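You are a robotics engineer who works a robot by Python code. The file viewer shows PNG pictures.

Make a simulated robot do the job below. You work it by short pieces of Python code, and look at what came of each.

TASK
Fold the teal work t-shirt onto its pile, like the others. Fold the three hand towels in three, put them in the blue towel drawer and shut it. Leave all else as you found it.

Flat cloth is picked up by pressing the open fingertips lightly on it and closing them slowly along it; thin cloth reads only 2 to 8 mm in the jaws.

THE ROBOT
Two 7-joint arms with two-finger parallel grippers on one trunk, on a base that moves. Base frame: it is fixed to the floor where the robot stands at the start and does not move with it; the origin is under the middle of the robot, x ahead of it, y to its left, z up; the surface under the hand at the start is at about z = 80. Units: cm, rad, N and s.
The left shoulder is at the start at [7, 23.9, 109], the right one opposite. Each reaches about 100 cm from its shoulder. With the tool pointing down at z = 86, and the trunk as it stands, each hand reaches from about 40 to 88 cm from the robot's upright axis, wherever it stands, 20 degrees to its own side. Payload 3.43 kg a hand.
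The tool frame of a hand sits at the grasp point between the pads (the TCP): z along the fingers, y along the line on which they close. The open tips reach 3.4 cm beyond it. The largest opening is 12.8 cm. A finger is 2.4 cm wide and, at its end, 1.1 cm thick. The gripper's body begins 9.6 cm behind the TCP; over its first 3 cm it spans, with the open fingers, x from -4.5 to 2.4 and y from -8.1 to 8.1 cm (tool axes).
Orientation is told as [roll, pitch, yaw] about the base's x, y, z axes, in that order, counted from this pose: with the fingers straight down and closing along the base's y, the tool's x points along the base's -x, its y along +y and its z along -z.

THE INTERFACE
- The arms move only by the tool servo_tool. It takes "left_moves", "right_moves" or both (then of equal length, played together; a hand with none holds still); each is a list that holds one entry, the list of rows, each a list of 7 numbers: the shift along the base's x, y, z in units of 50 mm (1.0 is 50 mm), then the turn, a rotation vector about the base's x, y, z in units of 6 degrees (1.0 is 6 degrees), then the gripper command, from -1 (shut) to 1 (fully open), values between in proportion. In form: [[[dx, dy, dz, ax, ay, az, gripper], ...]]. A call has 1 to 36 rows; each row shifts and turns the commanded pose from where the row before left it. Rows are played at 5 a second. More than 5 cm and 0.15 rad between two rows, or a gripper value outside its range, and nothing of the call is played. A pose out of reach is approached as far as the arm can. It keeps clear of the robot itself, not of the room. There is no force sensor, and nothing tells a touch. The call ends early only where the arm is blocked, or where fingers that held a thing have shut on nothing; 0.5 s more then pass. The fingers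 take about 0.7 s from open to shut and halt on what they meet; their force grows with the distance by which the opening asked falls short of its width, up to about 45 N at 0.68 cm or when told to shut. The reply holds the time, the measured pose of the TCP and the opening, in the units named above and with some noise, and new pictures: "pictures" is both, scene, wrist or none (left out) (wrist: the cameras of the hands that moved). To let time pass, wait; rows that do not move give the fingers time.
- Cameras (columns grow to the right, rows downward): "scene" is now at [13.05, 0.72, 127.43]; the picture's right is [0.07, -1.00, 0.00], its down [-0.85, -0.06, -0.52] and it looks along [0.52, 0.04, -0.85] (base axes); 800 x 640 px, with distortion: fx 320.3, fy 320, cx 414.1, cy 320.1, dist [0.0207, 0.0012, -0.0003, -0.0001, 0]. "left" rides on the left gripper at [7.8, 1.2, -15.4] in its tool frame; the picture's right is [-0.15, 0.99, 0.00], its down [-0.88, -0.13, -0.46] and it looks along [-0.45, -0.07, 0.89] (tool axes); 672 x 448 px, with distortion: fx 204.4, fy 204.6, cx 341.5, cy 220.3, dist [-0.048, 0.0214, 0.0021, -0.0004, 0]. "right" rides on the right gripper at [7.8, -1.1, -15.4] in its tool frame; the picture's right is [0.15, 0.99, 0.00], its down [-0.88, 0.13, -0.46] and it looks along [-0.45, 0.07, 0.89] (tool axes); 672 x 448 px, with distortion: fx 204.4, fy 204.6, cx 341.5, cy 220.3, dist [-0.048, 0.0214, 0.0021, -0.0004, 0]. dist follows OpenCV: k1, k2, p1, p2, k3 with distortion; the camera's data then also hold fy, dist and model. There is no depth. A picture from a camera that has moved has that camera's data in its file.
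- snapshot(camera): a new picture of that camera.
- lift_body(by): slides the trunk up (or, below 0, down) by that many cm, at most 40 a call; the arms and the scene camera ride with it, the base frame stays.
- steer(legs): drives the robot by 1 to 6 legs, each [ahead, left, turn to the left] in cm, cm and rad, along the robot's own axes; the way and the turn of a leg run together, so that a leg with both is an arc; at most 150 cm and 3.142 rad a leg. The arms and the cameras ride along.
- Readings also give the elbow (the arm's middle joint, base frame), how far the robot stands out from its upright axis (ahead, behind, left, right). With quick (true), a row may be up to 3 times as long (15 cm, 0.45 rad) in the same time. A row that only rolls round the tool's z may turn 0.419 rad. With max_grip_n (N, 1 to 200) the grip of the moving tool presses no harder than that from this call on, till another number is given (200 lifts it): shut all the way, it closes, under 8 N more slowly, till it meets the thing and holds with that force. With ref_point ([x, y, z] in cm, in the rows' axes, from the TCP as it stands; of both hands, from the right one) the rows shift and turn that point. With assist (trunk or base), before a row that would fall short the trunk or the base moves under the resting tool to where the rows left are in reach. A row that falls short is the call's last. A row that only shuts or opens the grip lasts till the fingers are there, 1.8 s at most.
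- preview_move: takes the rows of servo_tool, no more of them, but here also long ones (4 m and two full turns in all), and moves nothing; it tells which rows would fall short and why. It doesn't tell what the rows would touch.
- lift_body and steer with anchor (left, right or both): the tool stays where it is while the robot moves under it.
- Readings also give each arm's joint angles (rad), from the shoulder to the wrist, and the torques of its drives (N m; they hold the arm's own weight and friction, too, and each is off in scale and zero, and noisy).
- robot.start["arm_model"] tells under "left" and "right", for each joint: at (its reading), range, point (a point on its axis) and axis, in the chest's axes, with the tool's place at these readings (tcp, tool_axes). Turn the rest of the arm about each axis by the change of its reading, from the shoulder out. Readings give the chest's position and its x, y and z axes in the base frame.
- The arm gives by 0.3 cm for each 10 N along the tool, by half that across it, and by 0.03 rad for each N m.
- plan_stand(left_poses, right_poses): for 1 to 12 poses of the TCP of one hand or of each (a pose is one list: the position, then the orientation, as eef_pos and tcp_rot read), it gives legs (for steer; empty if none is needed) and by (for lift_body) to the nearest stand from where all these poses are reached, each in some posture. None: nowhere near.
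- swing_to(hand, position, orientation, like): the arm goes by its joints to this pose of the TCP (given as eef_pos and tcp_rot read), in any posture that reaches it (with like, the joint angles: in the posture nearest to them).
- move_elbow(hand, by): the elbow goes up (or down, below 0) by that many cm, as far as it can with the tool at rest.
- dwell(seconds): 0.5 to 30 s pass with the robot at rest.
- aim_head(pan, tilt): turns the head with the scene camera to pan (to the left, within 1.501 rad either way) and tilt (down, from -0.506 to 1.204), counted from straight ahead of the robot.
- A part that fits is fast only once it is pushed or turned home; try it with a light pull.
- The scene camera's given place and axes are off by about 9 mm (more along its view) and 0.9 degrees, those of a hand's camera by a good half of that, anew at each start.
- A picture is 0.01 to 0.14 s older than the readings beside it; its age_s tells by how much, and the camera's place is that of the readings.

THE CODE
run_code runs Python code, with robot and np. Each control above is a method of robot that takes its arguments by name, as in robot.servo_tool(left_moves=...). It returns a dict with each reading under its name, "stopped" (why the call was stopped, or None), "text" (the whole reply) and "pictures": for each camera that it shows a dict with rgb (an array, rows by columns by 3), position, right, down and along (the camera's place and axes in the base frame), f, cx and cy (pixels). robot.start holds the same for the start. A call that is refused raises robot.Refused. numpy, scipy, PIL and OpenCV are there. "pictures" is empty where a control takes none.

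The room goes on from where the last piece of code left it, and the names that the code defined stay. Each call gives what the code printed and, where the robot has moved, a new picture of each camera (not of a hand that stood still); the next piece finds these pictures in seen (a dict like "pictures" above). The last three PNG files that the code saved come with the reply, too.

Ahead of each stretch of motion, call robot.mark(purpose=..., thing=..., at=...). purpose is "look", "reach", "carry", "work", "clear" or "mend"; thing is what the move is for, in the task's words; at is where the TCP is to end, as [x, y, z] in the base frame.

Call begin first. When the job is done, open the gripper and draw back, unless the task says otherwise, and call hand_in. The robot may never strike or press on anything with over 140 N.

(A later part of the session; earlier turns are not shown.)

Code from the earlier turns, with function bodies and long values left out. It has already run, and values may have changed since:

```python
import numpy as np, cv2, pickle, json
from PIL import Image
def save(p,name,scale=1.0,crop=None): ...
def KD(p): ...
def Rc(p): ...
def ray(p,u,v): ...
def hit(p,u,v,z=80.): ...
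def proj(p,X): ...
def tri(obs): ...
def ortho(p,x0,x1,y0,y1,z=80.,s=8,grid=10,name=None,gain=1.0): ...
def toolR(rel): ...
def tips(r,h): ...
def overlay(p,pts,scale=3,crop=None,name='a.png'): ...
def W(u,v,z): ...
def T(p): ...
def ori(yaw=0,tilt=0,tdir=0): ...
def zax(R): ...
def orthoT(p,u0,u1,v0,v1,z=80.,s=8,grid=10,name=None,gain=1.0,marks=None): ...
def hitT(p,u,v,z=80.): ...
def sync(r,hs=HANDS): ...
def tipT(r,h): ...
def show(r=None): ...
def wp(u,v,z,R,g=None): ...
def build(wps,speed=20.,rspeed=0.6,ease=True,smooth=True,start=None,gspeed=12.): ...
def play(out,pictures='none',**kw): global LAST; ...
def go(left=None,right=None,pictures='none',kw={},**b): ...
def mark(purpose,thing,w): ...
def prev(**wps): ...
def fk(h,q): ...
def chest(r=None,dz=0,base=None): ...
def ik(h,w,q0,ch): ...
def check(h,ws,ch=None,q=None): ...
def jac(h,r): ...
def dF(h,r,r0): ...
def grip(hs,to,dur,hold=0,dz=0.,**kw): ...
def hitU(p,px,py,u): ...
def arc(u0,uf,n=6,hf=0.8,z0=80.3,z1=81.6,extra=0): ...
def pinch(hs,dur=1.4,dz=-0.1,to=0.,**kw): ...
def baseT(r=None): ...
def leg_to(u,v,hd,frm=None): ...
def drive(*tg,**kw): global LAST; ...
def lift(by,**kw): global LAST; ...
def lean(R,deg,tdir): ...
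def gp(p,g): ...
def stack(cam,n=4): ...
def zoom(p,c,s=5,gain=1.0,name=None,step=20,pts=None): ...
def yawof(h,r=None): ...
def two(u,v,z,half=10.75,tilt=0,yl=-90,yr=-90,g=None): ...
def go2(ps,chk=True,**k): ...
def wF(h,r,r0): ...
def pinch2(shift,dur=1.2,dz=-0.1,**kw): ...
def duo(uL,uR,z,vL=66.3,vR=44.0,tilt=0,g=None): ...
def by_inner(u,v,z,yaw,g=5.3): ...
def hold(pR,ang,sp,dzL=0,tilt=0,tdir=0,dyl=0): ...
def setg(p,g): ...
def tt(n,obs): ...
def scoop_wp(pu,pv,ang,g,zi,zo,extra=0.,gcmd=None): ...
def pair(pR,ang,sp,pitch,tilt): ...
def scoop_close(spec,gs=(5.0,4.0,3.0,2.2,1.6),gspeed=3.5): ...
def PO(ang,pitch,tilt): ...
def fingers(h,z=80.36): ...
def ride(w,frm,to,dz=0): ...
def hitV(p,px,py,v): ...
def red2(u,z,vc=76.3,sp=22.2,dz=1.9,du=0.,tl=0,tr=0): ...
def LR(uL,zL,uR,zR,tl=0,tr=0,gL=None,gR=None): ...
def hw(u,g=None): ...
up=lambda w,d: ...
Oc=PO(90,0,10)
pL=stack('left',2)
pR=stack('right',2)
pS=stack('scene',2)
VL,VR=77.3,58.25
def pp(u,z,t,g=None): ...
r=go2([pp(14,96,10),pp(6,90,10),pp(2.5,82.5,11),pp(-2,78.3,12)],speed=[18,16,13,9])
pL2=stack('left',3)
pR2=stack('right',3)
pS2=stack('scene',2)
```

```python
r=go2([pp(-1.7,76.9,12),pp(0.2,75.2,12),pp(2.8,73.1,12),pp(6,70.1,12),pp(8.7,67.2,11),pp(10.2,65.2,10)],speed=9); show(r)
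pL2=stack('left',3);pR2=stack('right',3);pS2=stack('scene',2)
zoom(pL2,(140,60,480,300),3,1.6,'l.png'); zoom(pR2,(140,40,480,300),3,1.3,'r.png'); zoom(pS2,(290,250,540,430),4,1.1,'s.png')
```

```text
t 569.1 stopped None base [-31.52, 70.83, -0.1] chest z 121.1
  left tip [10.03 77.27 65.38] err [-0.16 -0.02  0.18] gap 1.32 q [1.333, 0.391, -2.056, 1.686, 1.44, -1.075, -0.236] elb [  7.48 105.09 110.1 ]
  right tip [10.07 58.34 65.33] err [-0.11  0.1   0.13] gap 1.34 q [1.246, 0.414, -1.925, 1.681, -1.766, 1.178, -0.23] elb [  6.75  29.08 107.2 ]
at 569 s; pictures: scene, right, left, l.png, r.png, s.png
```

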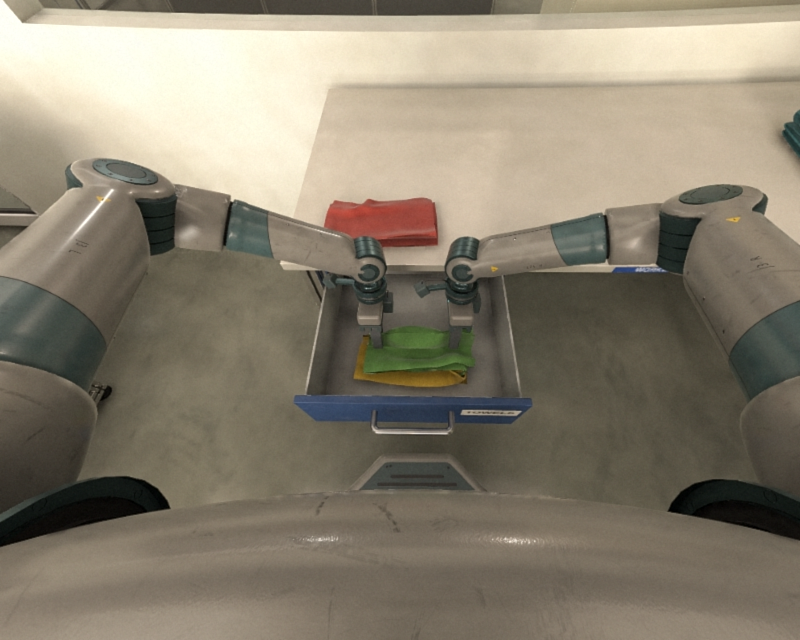

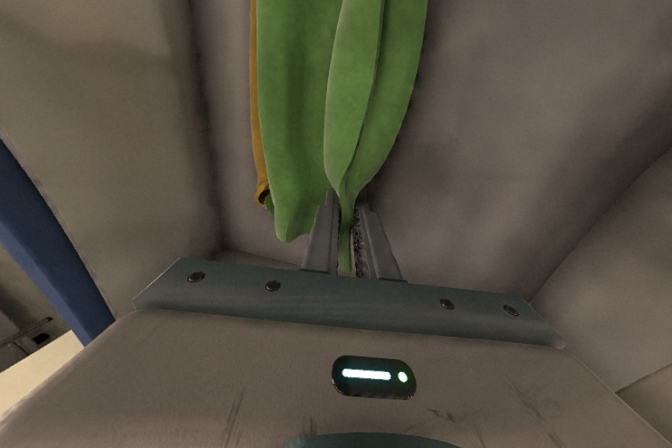

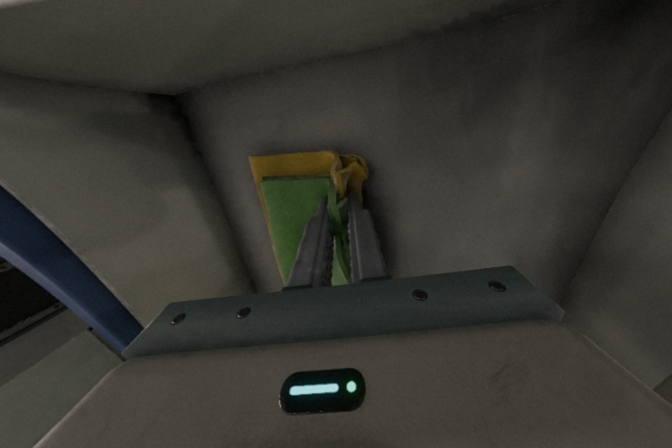

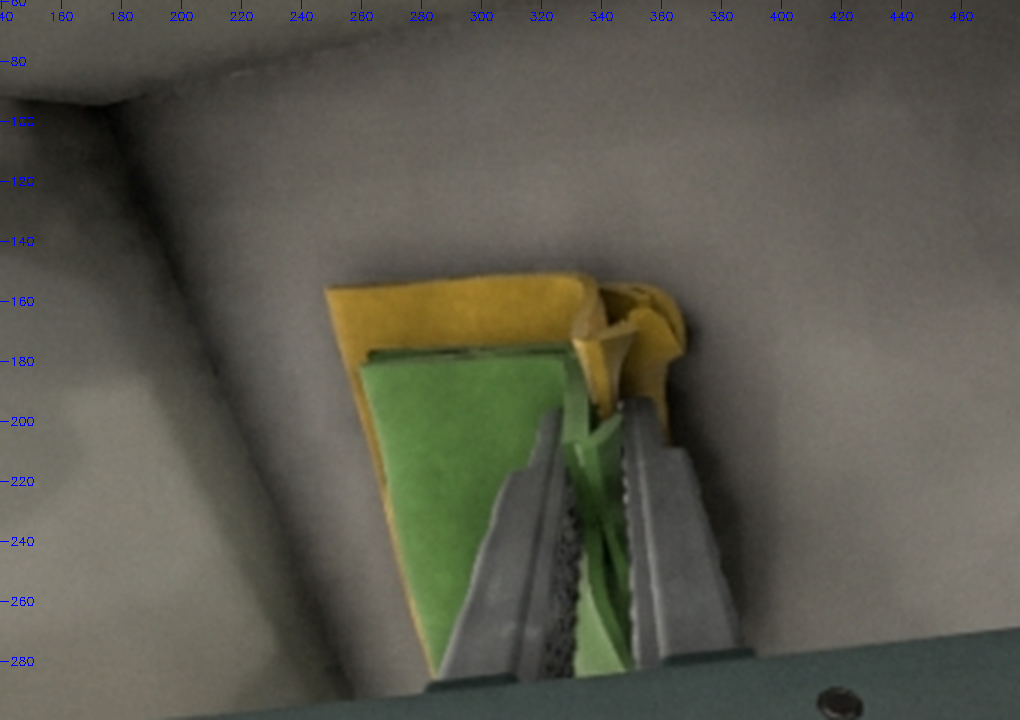

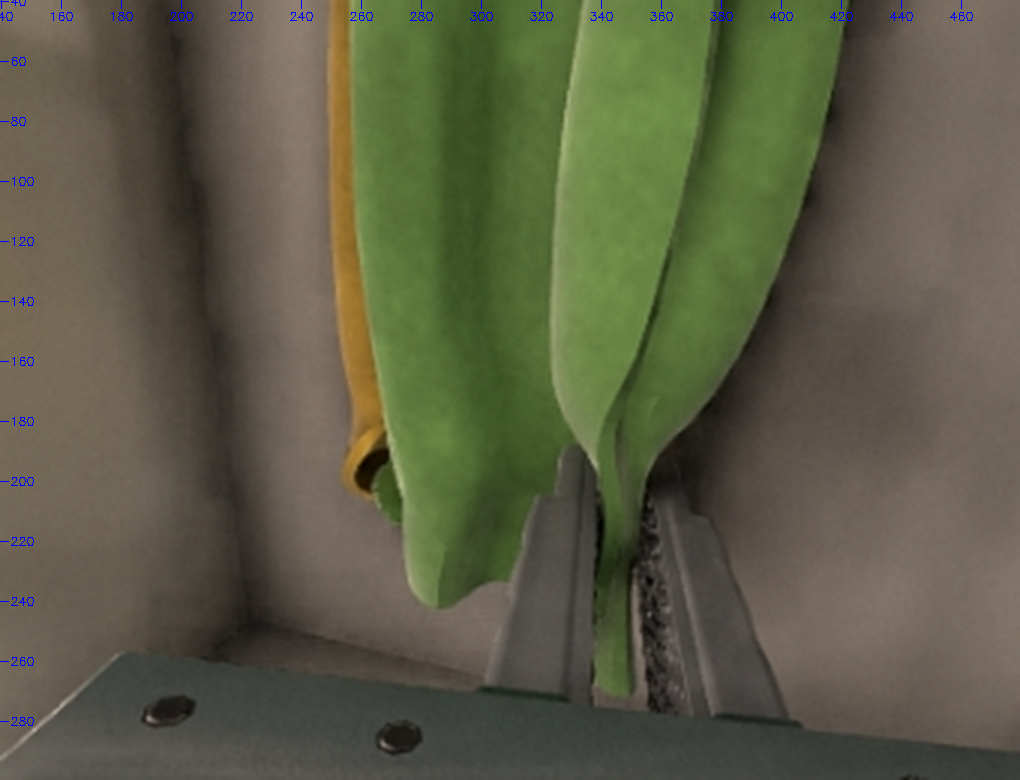

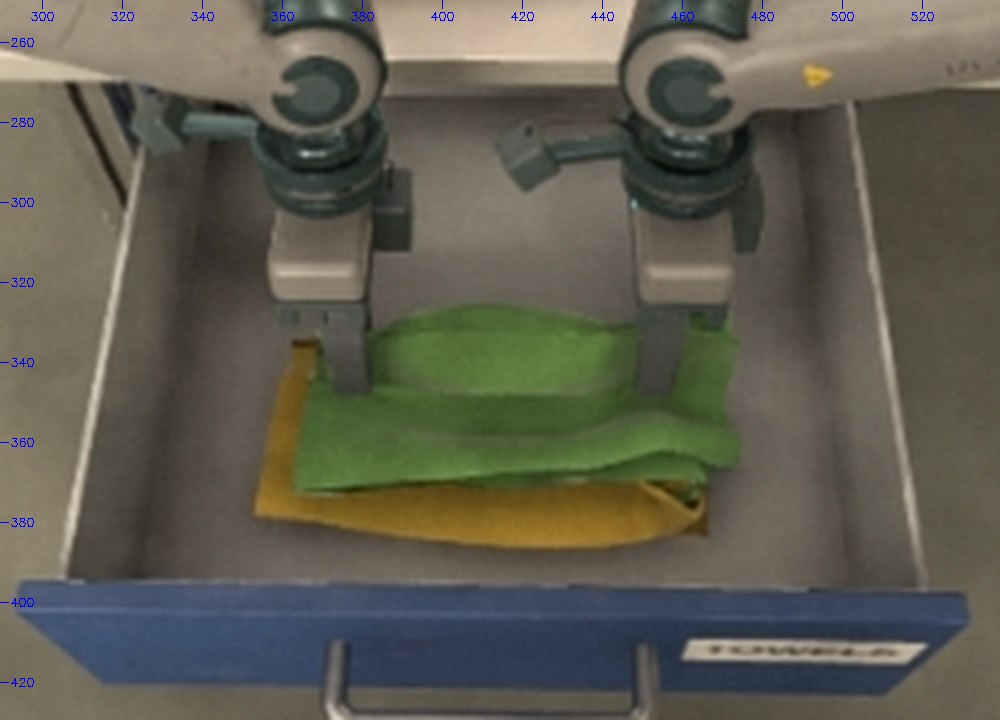

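```python
mark('clear','folded green and yellow hand towels',pp(15,78,3)[1])
r=go2([pp(12.7,65.4,3,6.5)],gspeed=7,speed=6)
r=grip(['left','right'],6.5,0.2,hold=0)
r=go2([pp(13,68.4,3),pp(15,71,3),pp(15,78,3)],speed=[6,8,12]); show(r)
pL2=stack('left',3);pR2=stack('right',3);pS2=stack('scene',2)
zoom(pL2,(140,60,480,300),3,1.6,'l.png'); zoom(pR2,(140,40,480,300),3,1.3,'r.png'); zoom(pS2,(290,250,540,430),4,1.1,'s.png')
```

```text
t 573.8 stopped None base [-31.52, 70.83, -0.1] chest z 121.11
  left tip [14.91 77.35 78.07] err [-0.09  0.06  0.07] gap 6.53 q [1.553, 0.447, -1.993, 1.845, 1.48, -1.169, -0.169] elb [  8.05 107.26 119.1 ]
  right tip [14.94 58.36 78.  ] err [-0.05  0.11  0.  ] gap 6.49 q [1.45, 0.466, -1.852, 1.84, -1.721, 1.285, -0.157] elb [  7.98  27.   115.5 ]
at 574 s; pictures: scene, right, left, l.png, r.png, s.png
```

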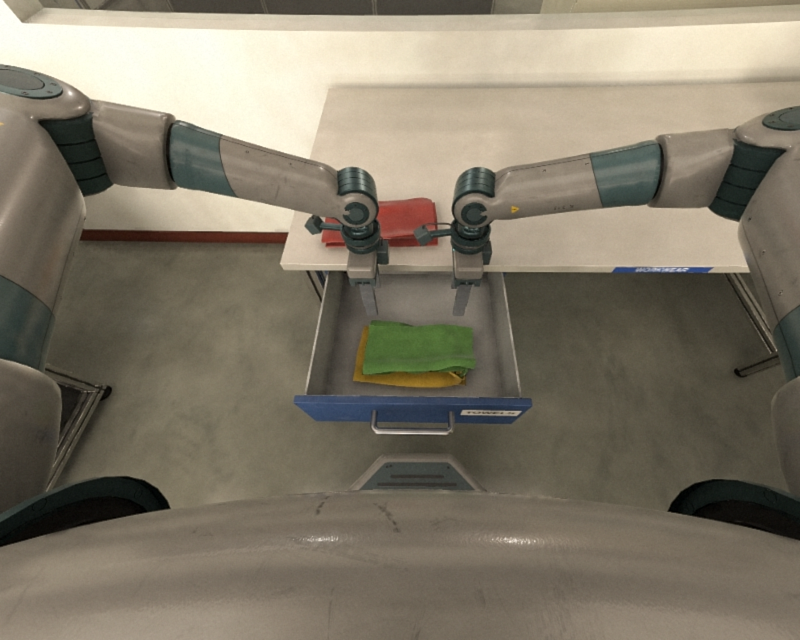

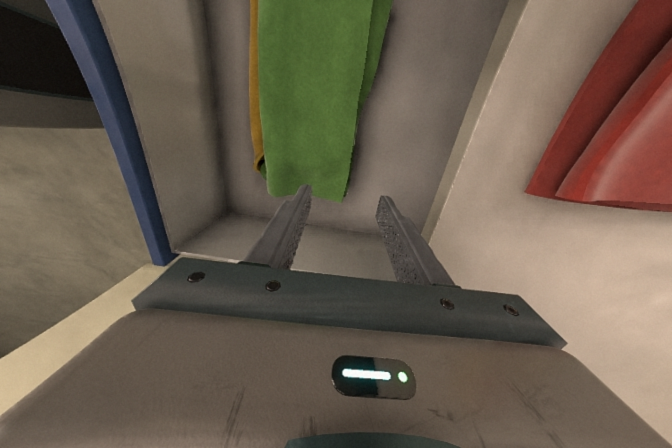

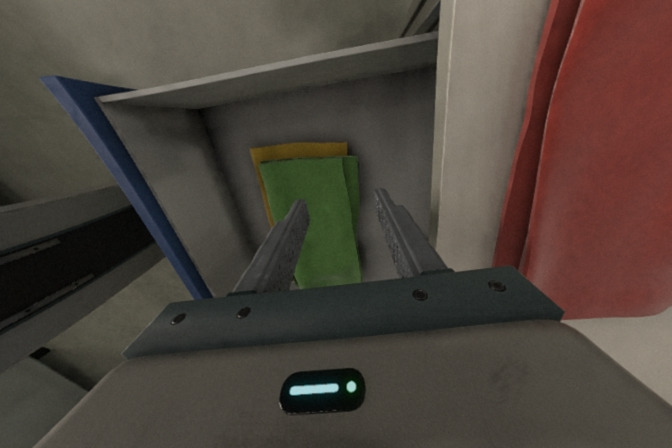

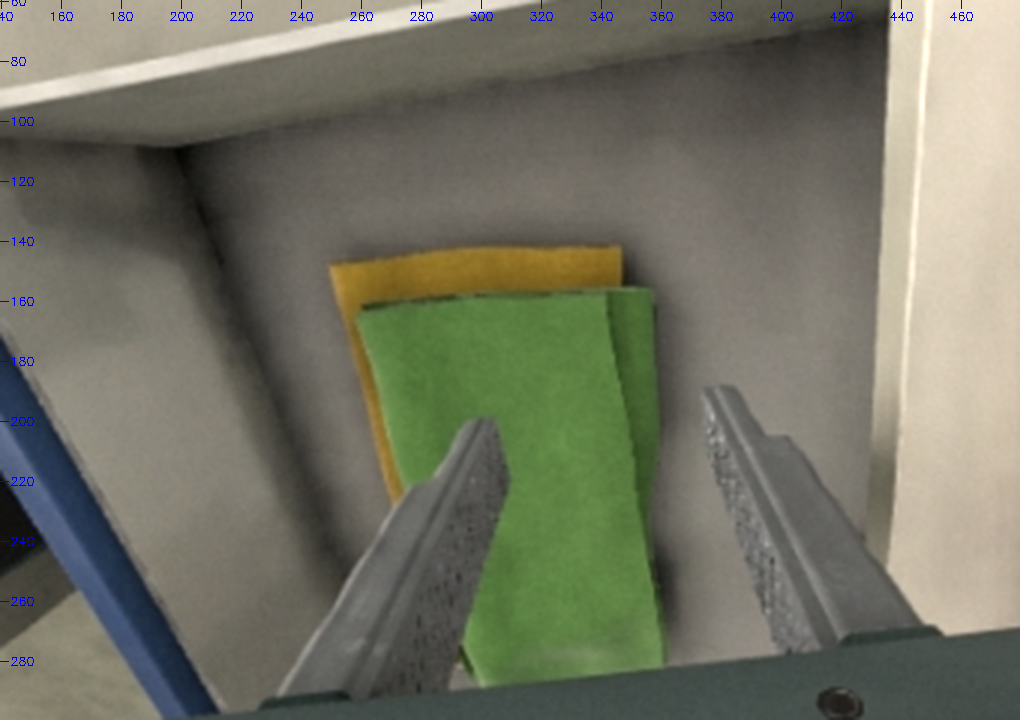

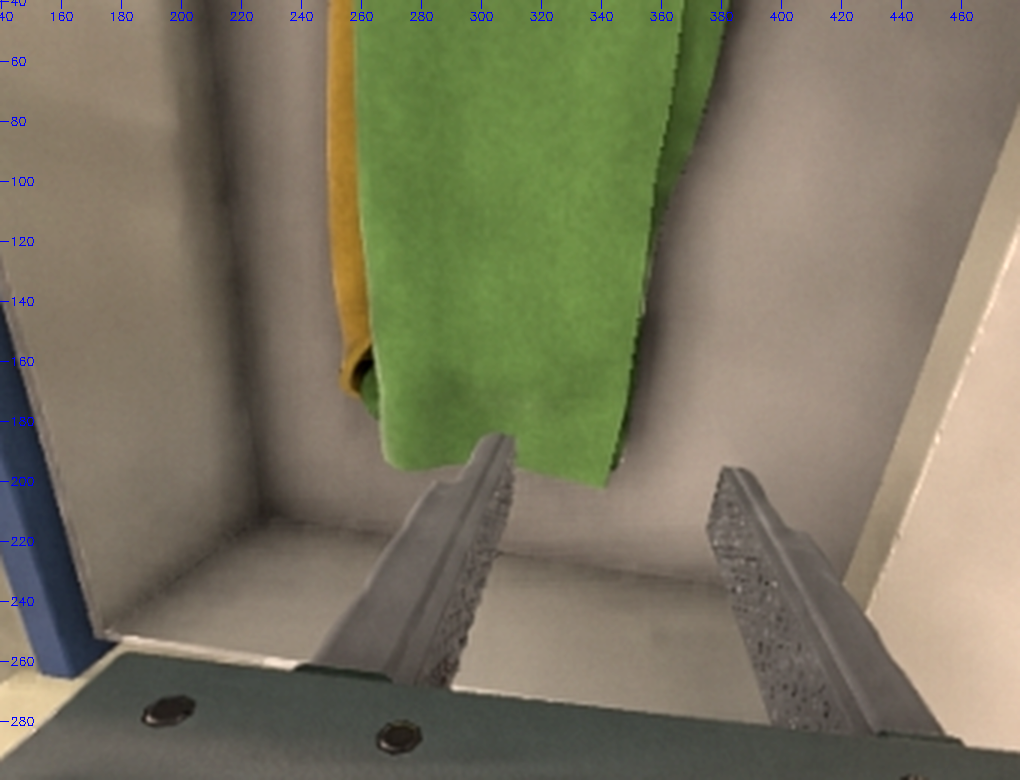

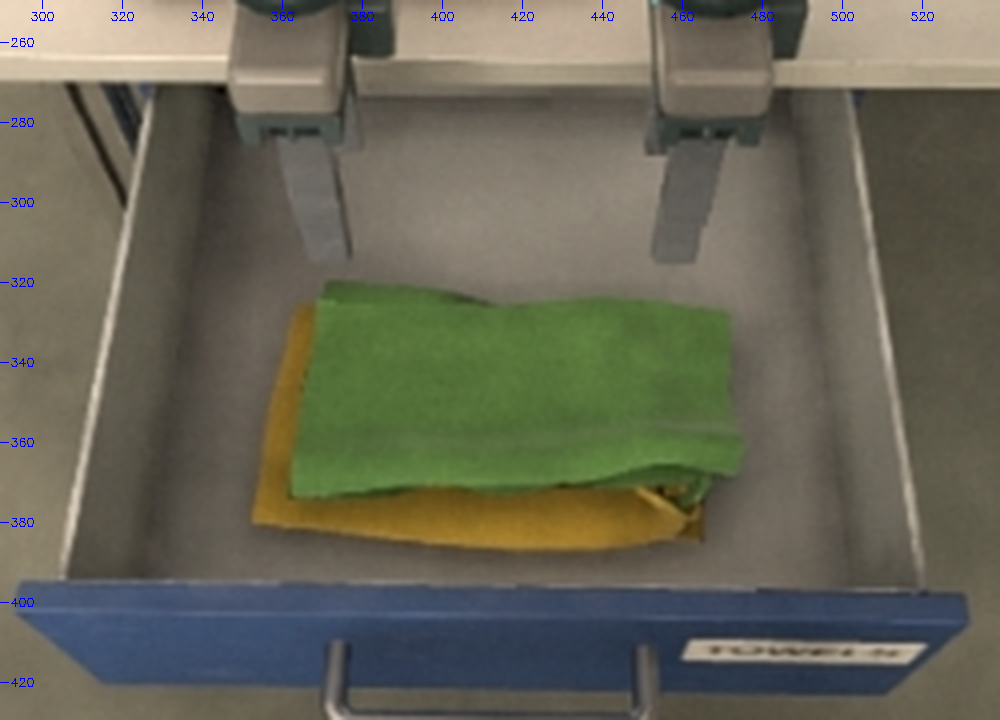

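```python
a=orthoT(pL2,-8,24,48,88,66,13,5,None,1.6); b=orthoT(pR2,-8,24,48,88,66,13,5,None,1.3); c=orthoT(pS2,-8,24,48,88,66,13,5,None,1.2)
Image.fromarray(np.vstack([np.hstack([a,b]),np.hstack([c,c*0])])).save('o.png')
tt('green near-left',[(pL2,258,163),(pS2,362,373)]); tt('green far-left fold',[(pL2,357,156),(pS2,371,320)]); tt('yellow near-left',[(pL2,249,148),(pS2,352.5,380)]); tt('yellow far-left',[(pL2,346,142),(pS2,364,326)])
tt('green far-right',[(pR2,341,202),(pS2,472,328)]); tt('green near-right',[(pR2,268,194),(pS2,475,367)])
a=orthoT(pL,24,50,58,96,81,14,5,None,1.3); c=orthoT(pS2,24,50,58,96,81,14,5,None,1.2)
Image.fromarray(np.hstack([a,c])).save('o2.png')
```

```text
green near-left [ 1.53 80.4  65.06] [0.32, 0.32]
green far-left fold [16.98 79.25 64.08] [0.12, 0.12]
yellow near-left [ 0.21 82.75 63.81] [0.28, 0.28]
yellow far-left [15.59 81.3  63.11] [0.27, 0.27]
green far-right [15.17 52.21 63.02] [0.35, 0.35]
green near-right [ 3.03 52.82 65.68] [0.26, 0.26]
at 574 s; pictures: o.png, o2.png
```

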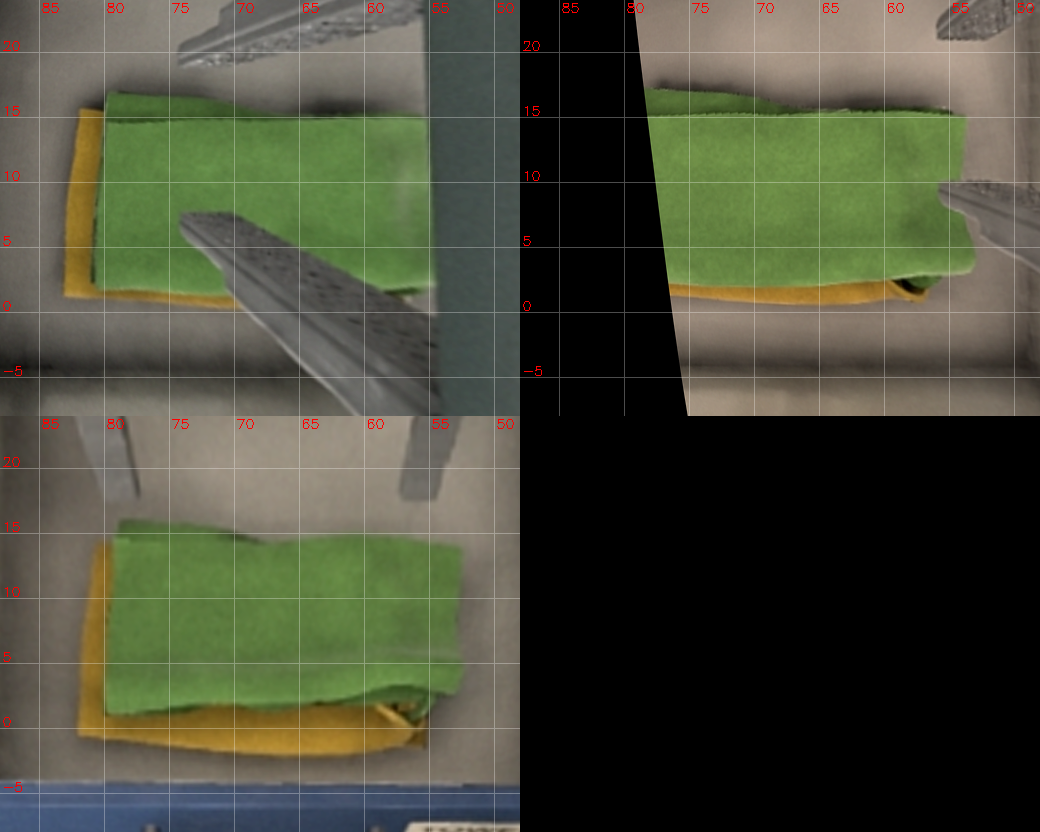

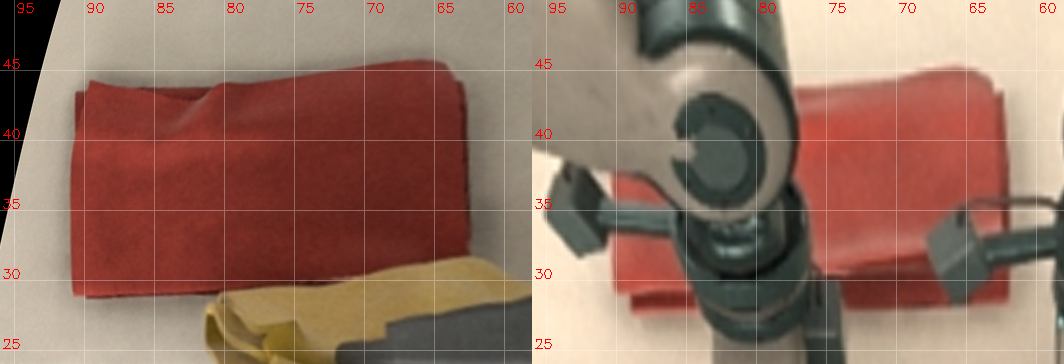

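```python
aL=scoop_wp(39,86.8,180,6.2,80.9,80.15); aR=scoop_wp(39.8,66.8,180,6.6,80.9,80.15)
b=baseT(); to=(-22,68,0)
for h,v,pu in(('left',86.8,39),('right',66.8,39.8)):
    check(h,[scoop_wp(pu,v,180,g,80.9,80.15) for g in (6.2,3,1.6)],chest(base=(*to,121)))
hl=ride(up(aL,9),b,to); hr=ride(up(aR,9),b,to); print(T(hl[0]),T(hr[0]))
mark('reach','folded red hand towel',up(aR,9))
m=pp(16,84.5,4); m=(wp(16,79.5,84.5,m[0][1]),wp(16,60.2,84.5,m[1][1]))
r=go2([m,(hl,hr)],speed=[16,18])
r=drive(to); show(r)
pL=stack('left',3);pR=stack('right',3);pS=stack('scene',2)
a=orthoT(pL,24,52,58,96,81,14,5,None,1.3); b_=orthoT(pR,24,52,58,96,81,14,5,None,1.1); c=orthoT(pS,24,52,58,96,81,14,5,None,1.1)
Image.fromarray(np.vstack([np.hstack([a,b_]),np.hstack([c,c*0])])).save('o.png')
zoom(pL,(200,100,460,290),4,1.4,'l.png'); zoom(pR,(200,80,460,290),4,1.2,'r.png')
```

```text
left [42.63 86.8  80.53] err 0.0 [ 1.54  0.5  -1.91  1.42  1.69 -1.28 -0.69] elbow [ 23. 110. 119.]
left [41.02 86.8  80.53] err 0.0 [ 1.53  0.5  -1.9   1.39  1.75 -1.34 -0.72] elbow [ 24. 109. 119.]
left [40.3  86.8  80.53] err 0.0 [ 1.51  0.46 -1.89  1.3   1.83 -1.42 -0.79] elbow [ 24. 108. 118.]
right [43.43 66.8  80.53] err 0.0 [ 1.44  0.16 -1.74  1.19 -1.53  1.4  -0.54] elbow [ 27.  40. 115.]
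right [41.82 66.8  80.53] err 0.0 [ 1.43  0.15 -1.73  1.16 -1.47  1.45 -0.57] elbow [ 27.  40. 115.]
right [41.1  66.8  80.53] err 0.0 [ 1.41  0.12 -1.71  1.05 -1.4   1.53 -0.65] elbow [ 27.  42. 114.]
[25.64 86.3  89.53] [26.77 66.3  89.53]
base [-21.54  68.52   0.14] None
t 578.9 stopped None base [-14.14, 70.42, -0.104] chest z 121.05
  left tip [42.6  87.04 89.6 ] err [0. 0. 0.] gap 6.23 q [1.693, 0.553, -1.888, 1.545, 1.766, -1.375, -0.628] elb [ 23.33 112.01 124.7 ]
  right tip [43.58 67.12 89.65] err [0. 0. 0.] gap 6.49 q [1.587, 0.211, -1.719, 1.33, -1.436, 1.475, -0.463] elb [ 28.07  38.5  121.3 ]
at 579 s; pictures: scene, right, left, o.png, l.png, r.png
```

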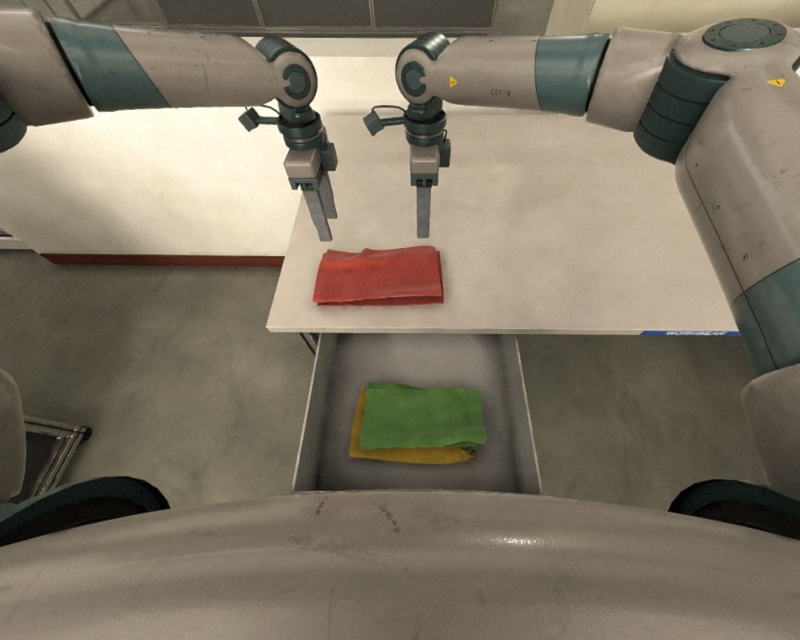

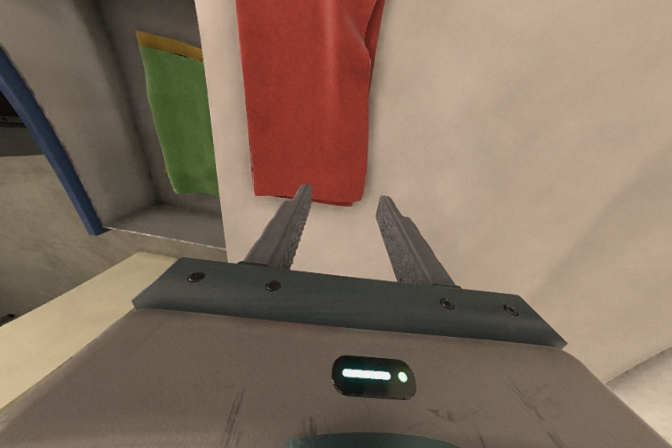

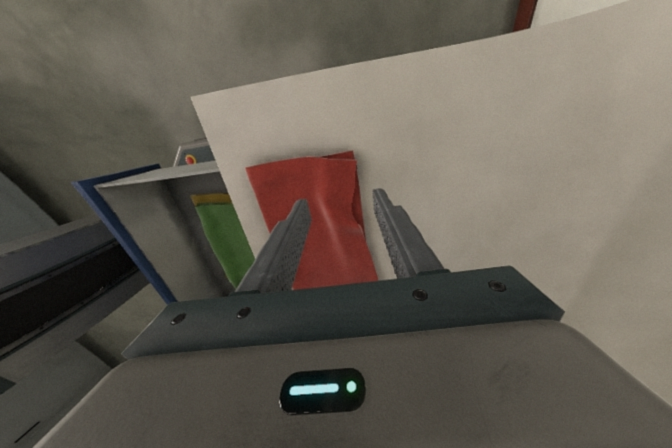

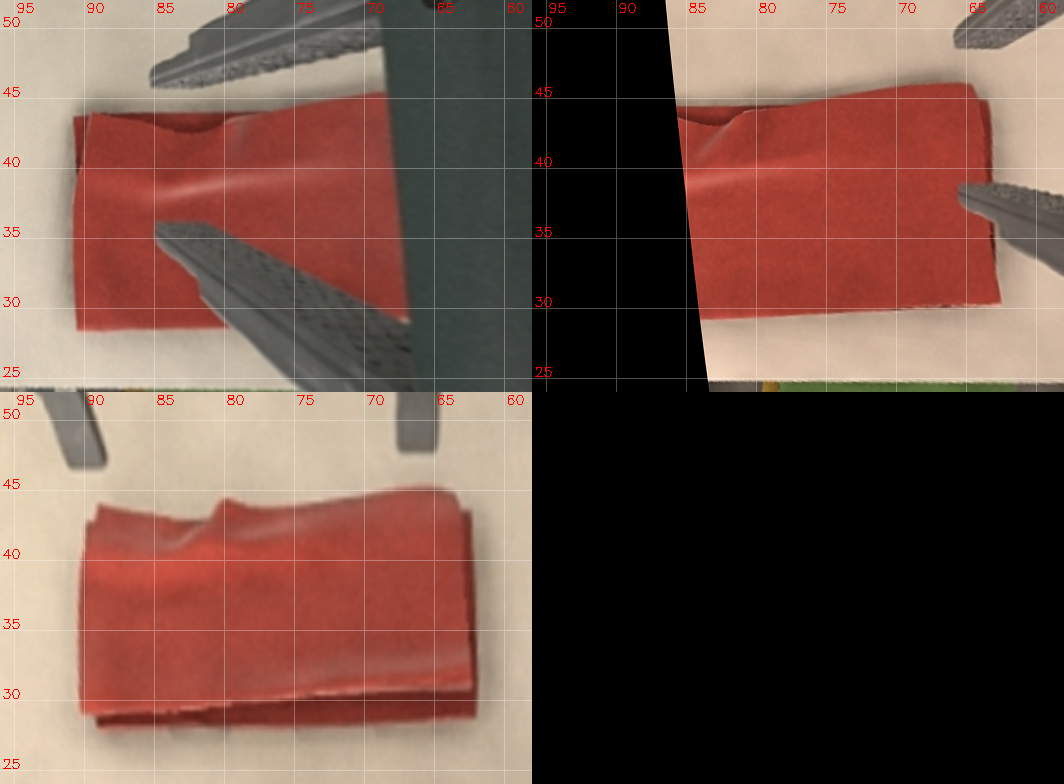

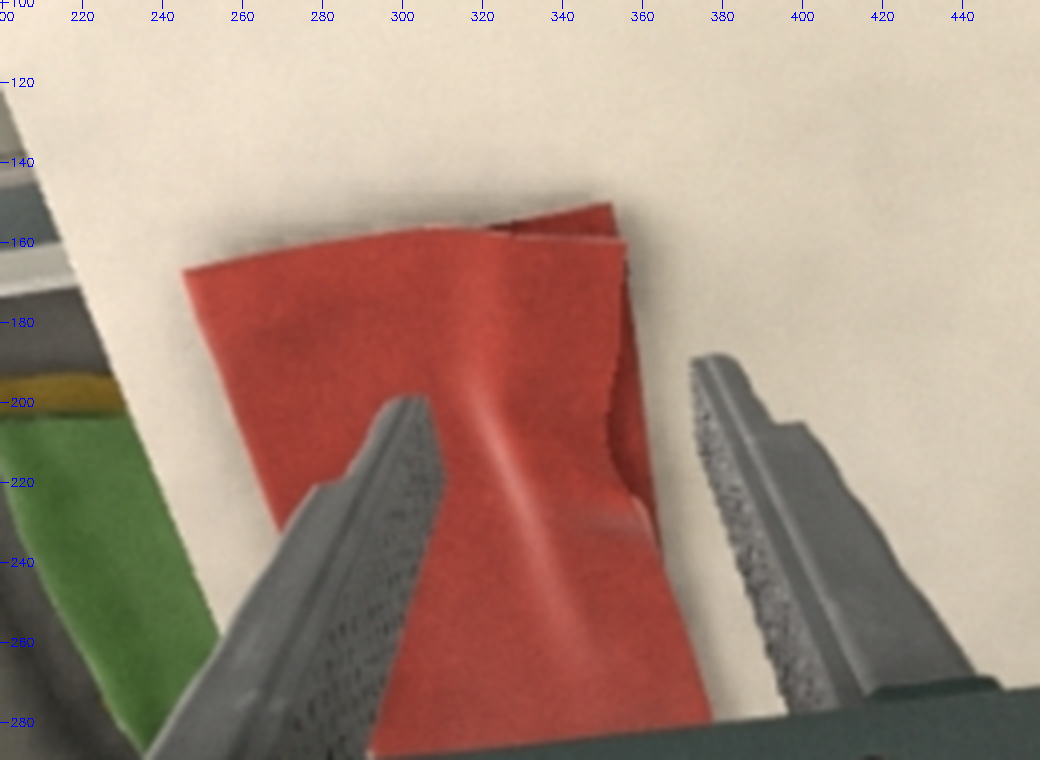

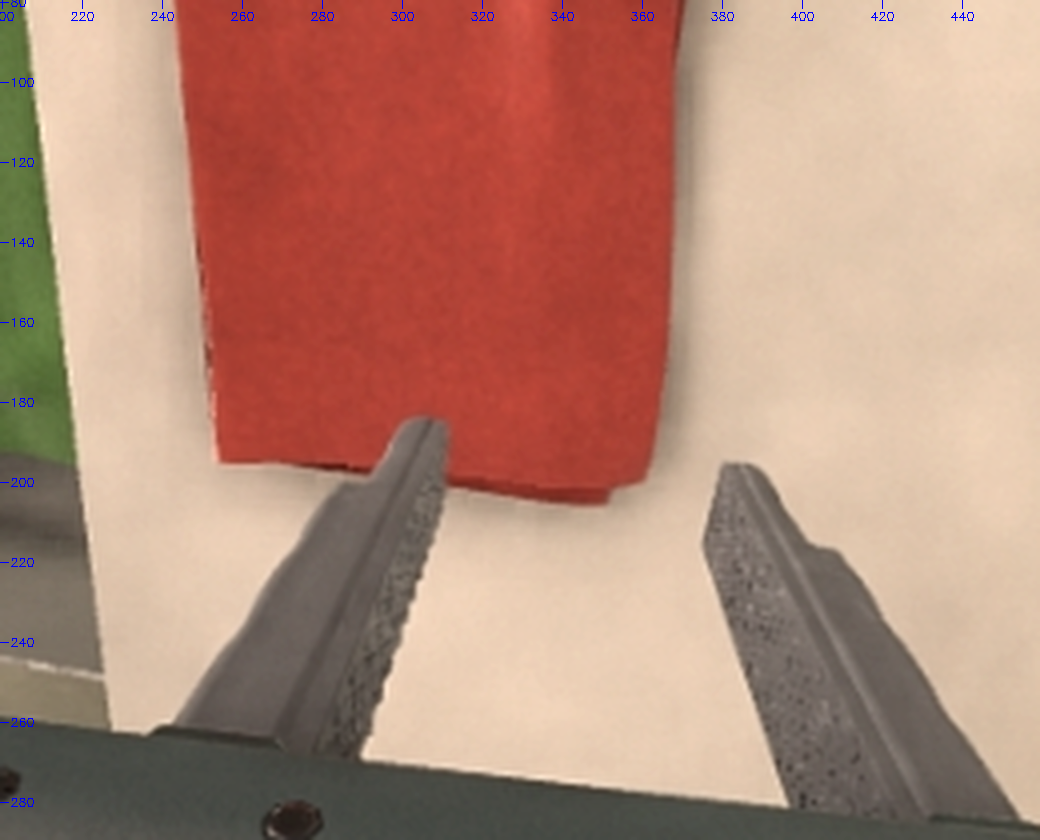

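```python
aL=scoop_wp(39,86.8,180,6.2,80.9,80.15); aR=scoop_wp(39.9,67.0,180,7.0,80.9,80.15)
mark('reach','folded red hand towel',aR)
r=go2([(up(aL,3),up(aR,3)),(aL,aR)],speed=[12,6]); show(r)
p0=robot.snapshot(camera='right')['pictures']['right']
r=scoop_close({'left':(39,86.8,180,80.9,80.15),'right':(39.9,67.0,180,80.9,80.15)}); show(r)
pL=stack('left',2);pR=stack('right',2)
zoom(p0,(240,120,460,280),4,1.2,'r0.png');zoom(pL,(220,110,460,290),4,1.4,'l.png'); zoom(pR,(220,80,460,290),4,1.2,'r.png')
```

```text
t 580.8 stopped None base [-14.14, 70.42, -0.104] chest z 121.07
  left tip [42.66 86.78 80.66] err [ 0.04 -0.01  0.13] gap 6.23 q [1.564, 0.517, -1.93, 1.475, 1.688, -1.267, -0.646] elb [ 24.09 110.59 119.7 ]
  right tip [43.93 67.01 80.67] err [0.01 0.01 0.14] gap 7.08 q [1.464, 0.185, -1.768, 1.253, -1.522, 1.375, -0.503] elb [ 27.95  39.59 115.9 ]
t 588.9 stopped None base [-14.14, 70.42, -0.104] chest z 121.06
  left tip [40.35 86.65 80.82] err [ 0.05 -0.15  0.29] gap 0.95 q [1.531, 0.476, -1.901, 1.358, 1.831, -1.405, -0.744] elb [ 24.75 109.05 118.4 ]
  right tip [41.26 67.13 80.85] err [0.07 0.1  0.33] gap 0.88 q [1.433, 0.152, -1.731, 1.134, -1.382, 1.496, -0.607] elb [ 27.9  41.  114.7]
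at 589 s; pictures: scene, right, left, r0.png, l.png, r.png
```

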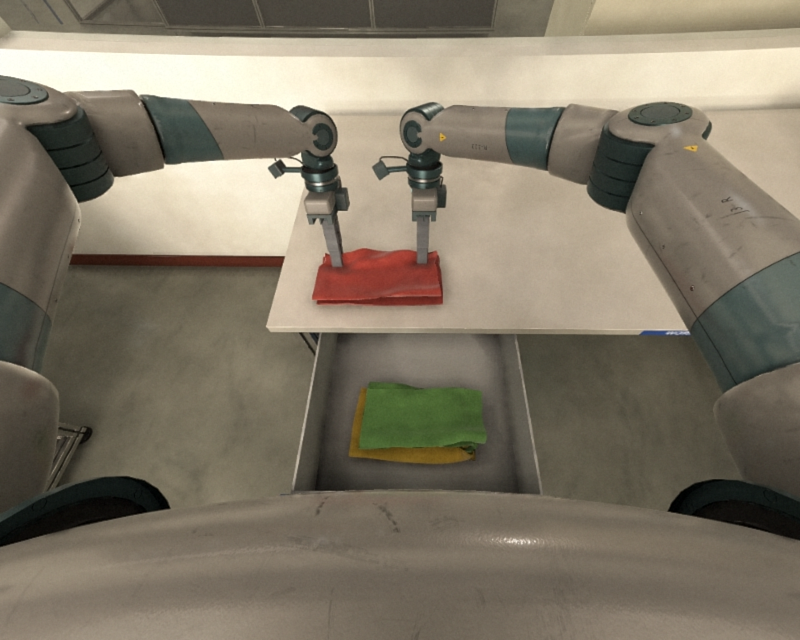

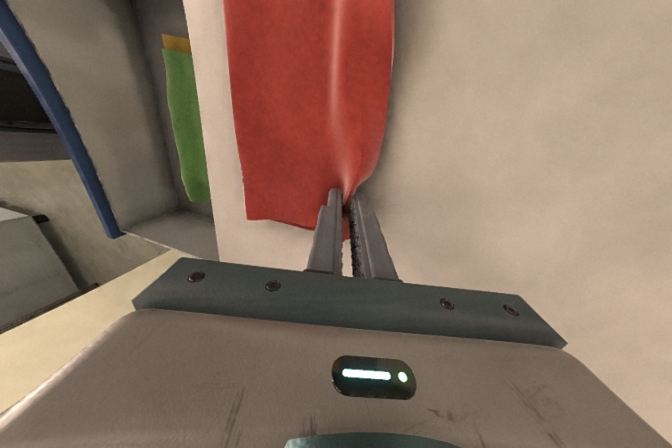

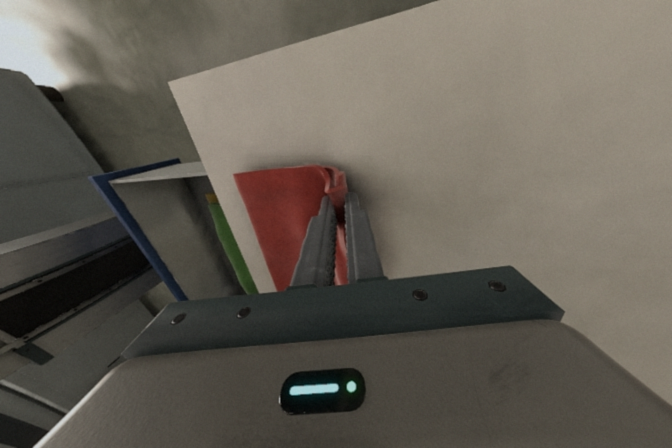

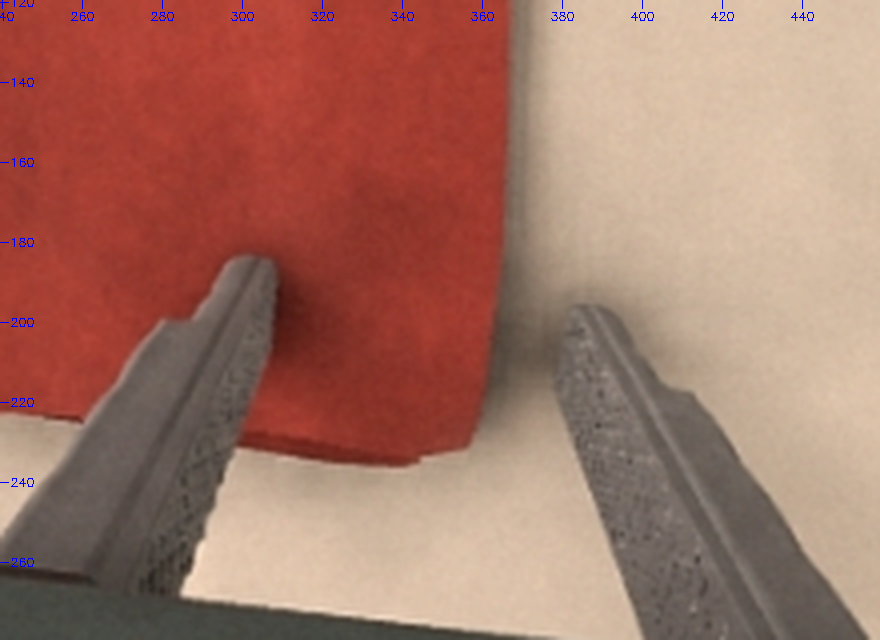

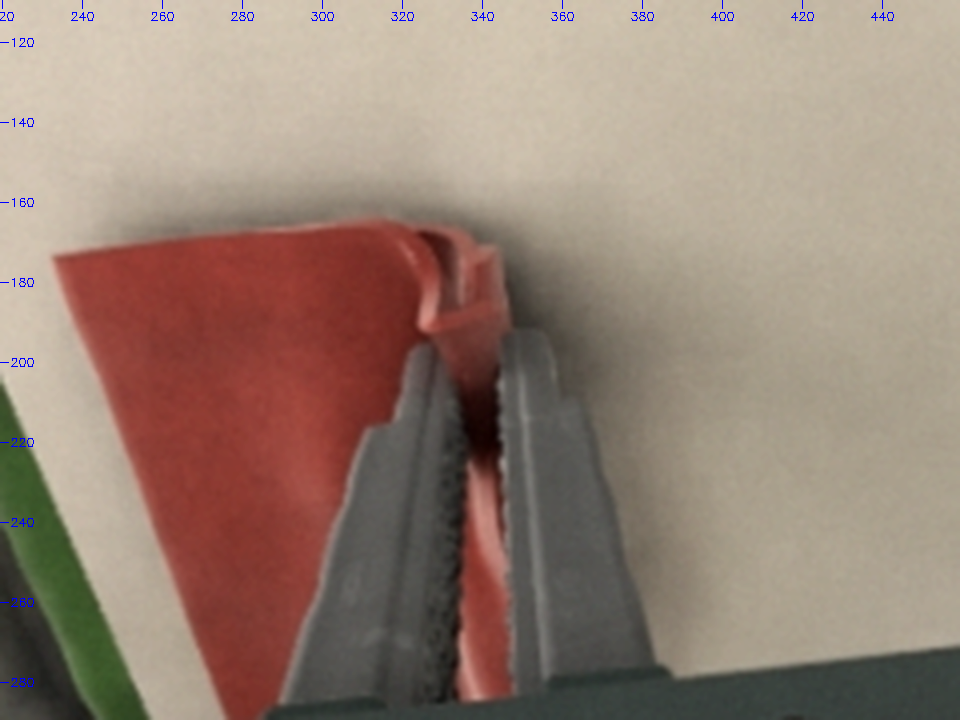

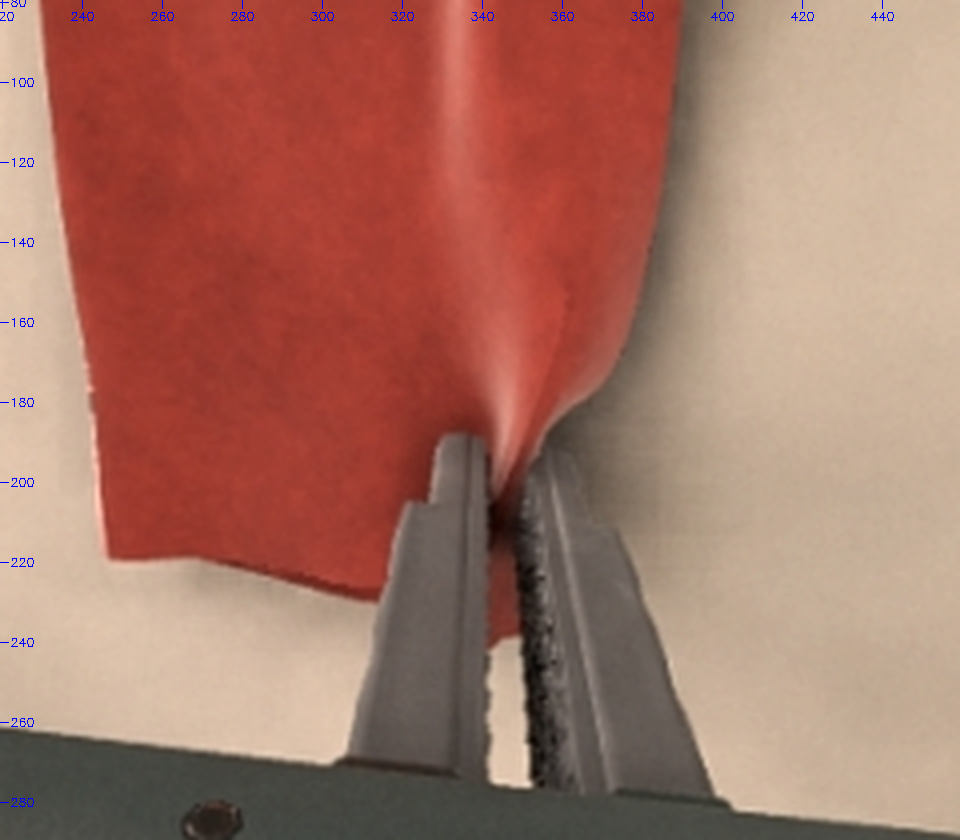

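```python
l1=wp(39.5,86.8,86,PO(90,0,14));r1=wp(40.0,67.0,86,PO(90,0,14))
l2=wp(36,86.8,96,Oc);r2=wp(36,67.0,96,Oc)
mark('carry','folded red hand towel',r2)
r=go2([(l1,r1),(l2,r2)],speed=[8,13]); show(r)
pL=stack('left',2);pR=stack('right',2);pS=stack('scene',2)
zoom(pL,(220,110,460,290),4,1.4,'l.png'); zoom(pR,(220,80,460,290),4,1.2,'r.png'); zoom(pS,(270,190,490,330),4,1.1,'s.png')
```

```text
t 591.7 stopped None base [-14.14, 70.42, -0.104] chest z 121.12
  left tip [36.   86.81 95.95] err [ 0.02  0.02 -0.06] gap 0.81 q [1.784, 0.618, -1.843, 1.726, 1.878, -1.485, -0.522] elb [ 21.46 114.43 128.1 ]
  right tip [36.   67.02 95.98] err [ 0.02  0.03 -0.02] gap 0.42 q [1.655, 0.278, -1.648, 1.564, -1.325, 1.569, -0.29] elb [ 27.46  35.72 124.4 ]
at 593 s; pictures: scene, right, left, l.png, r.png, s.png
```

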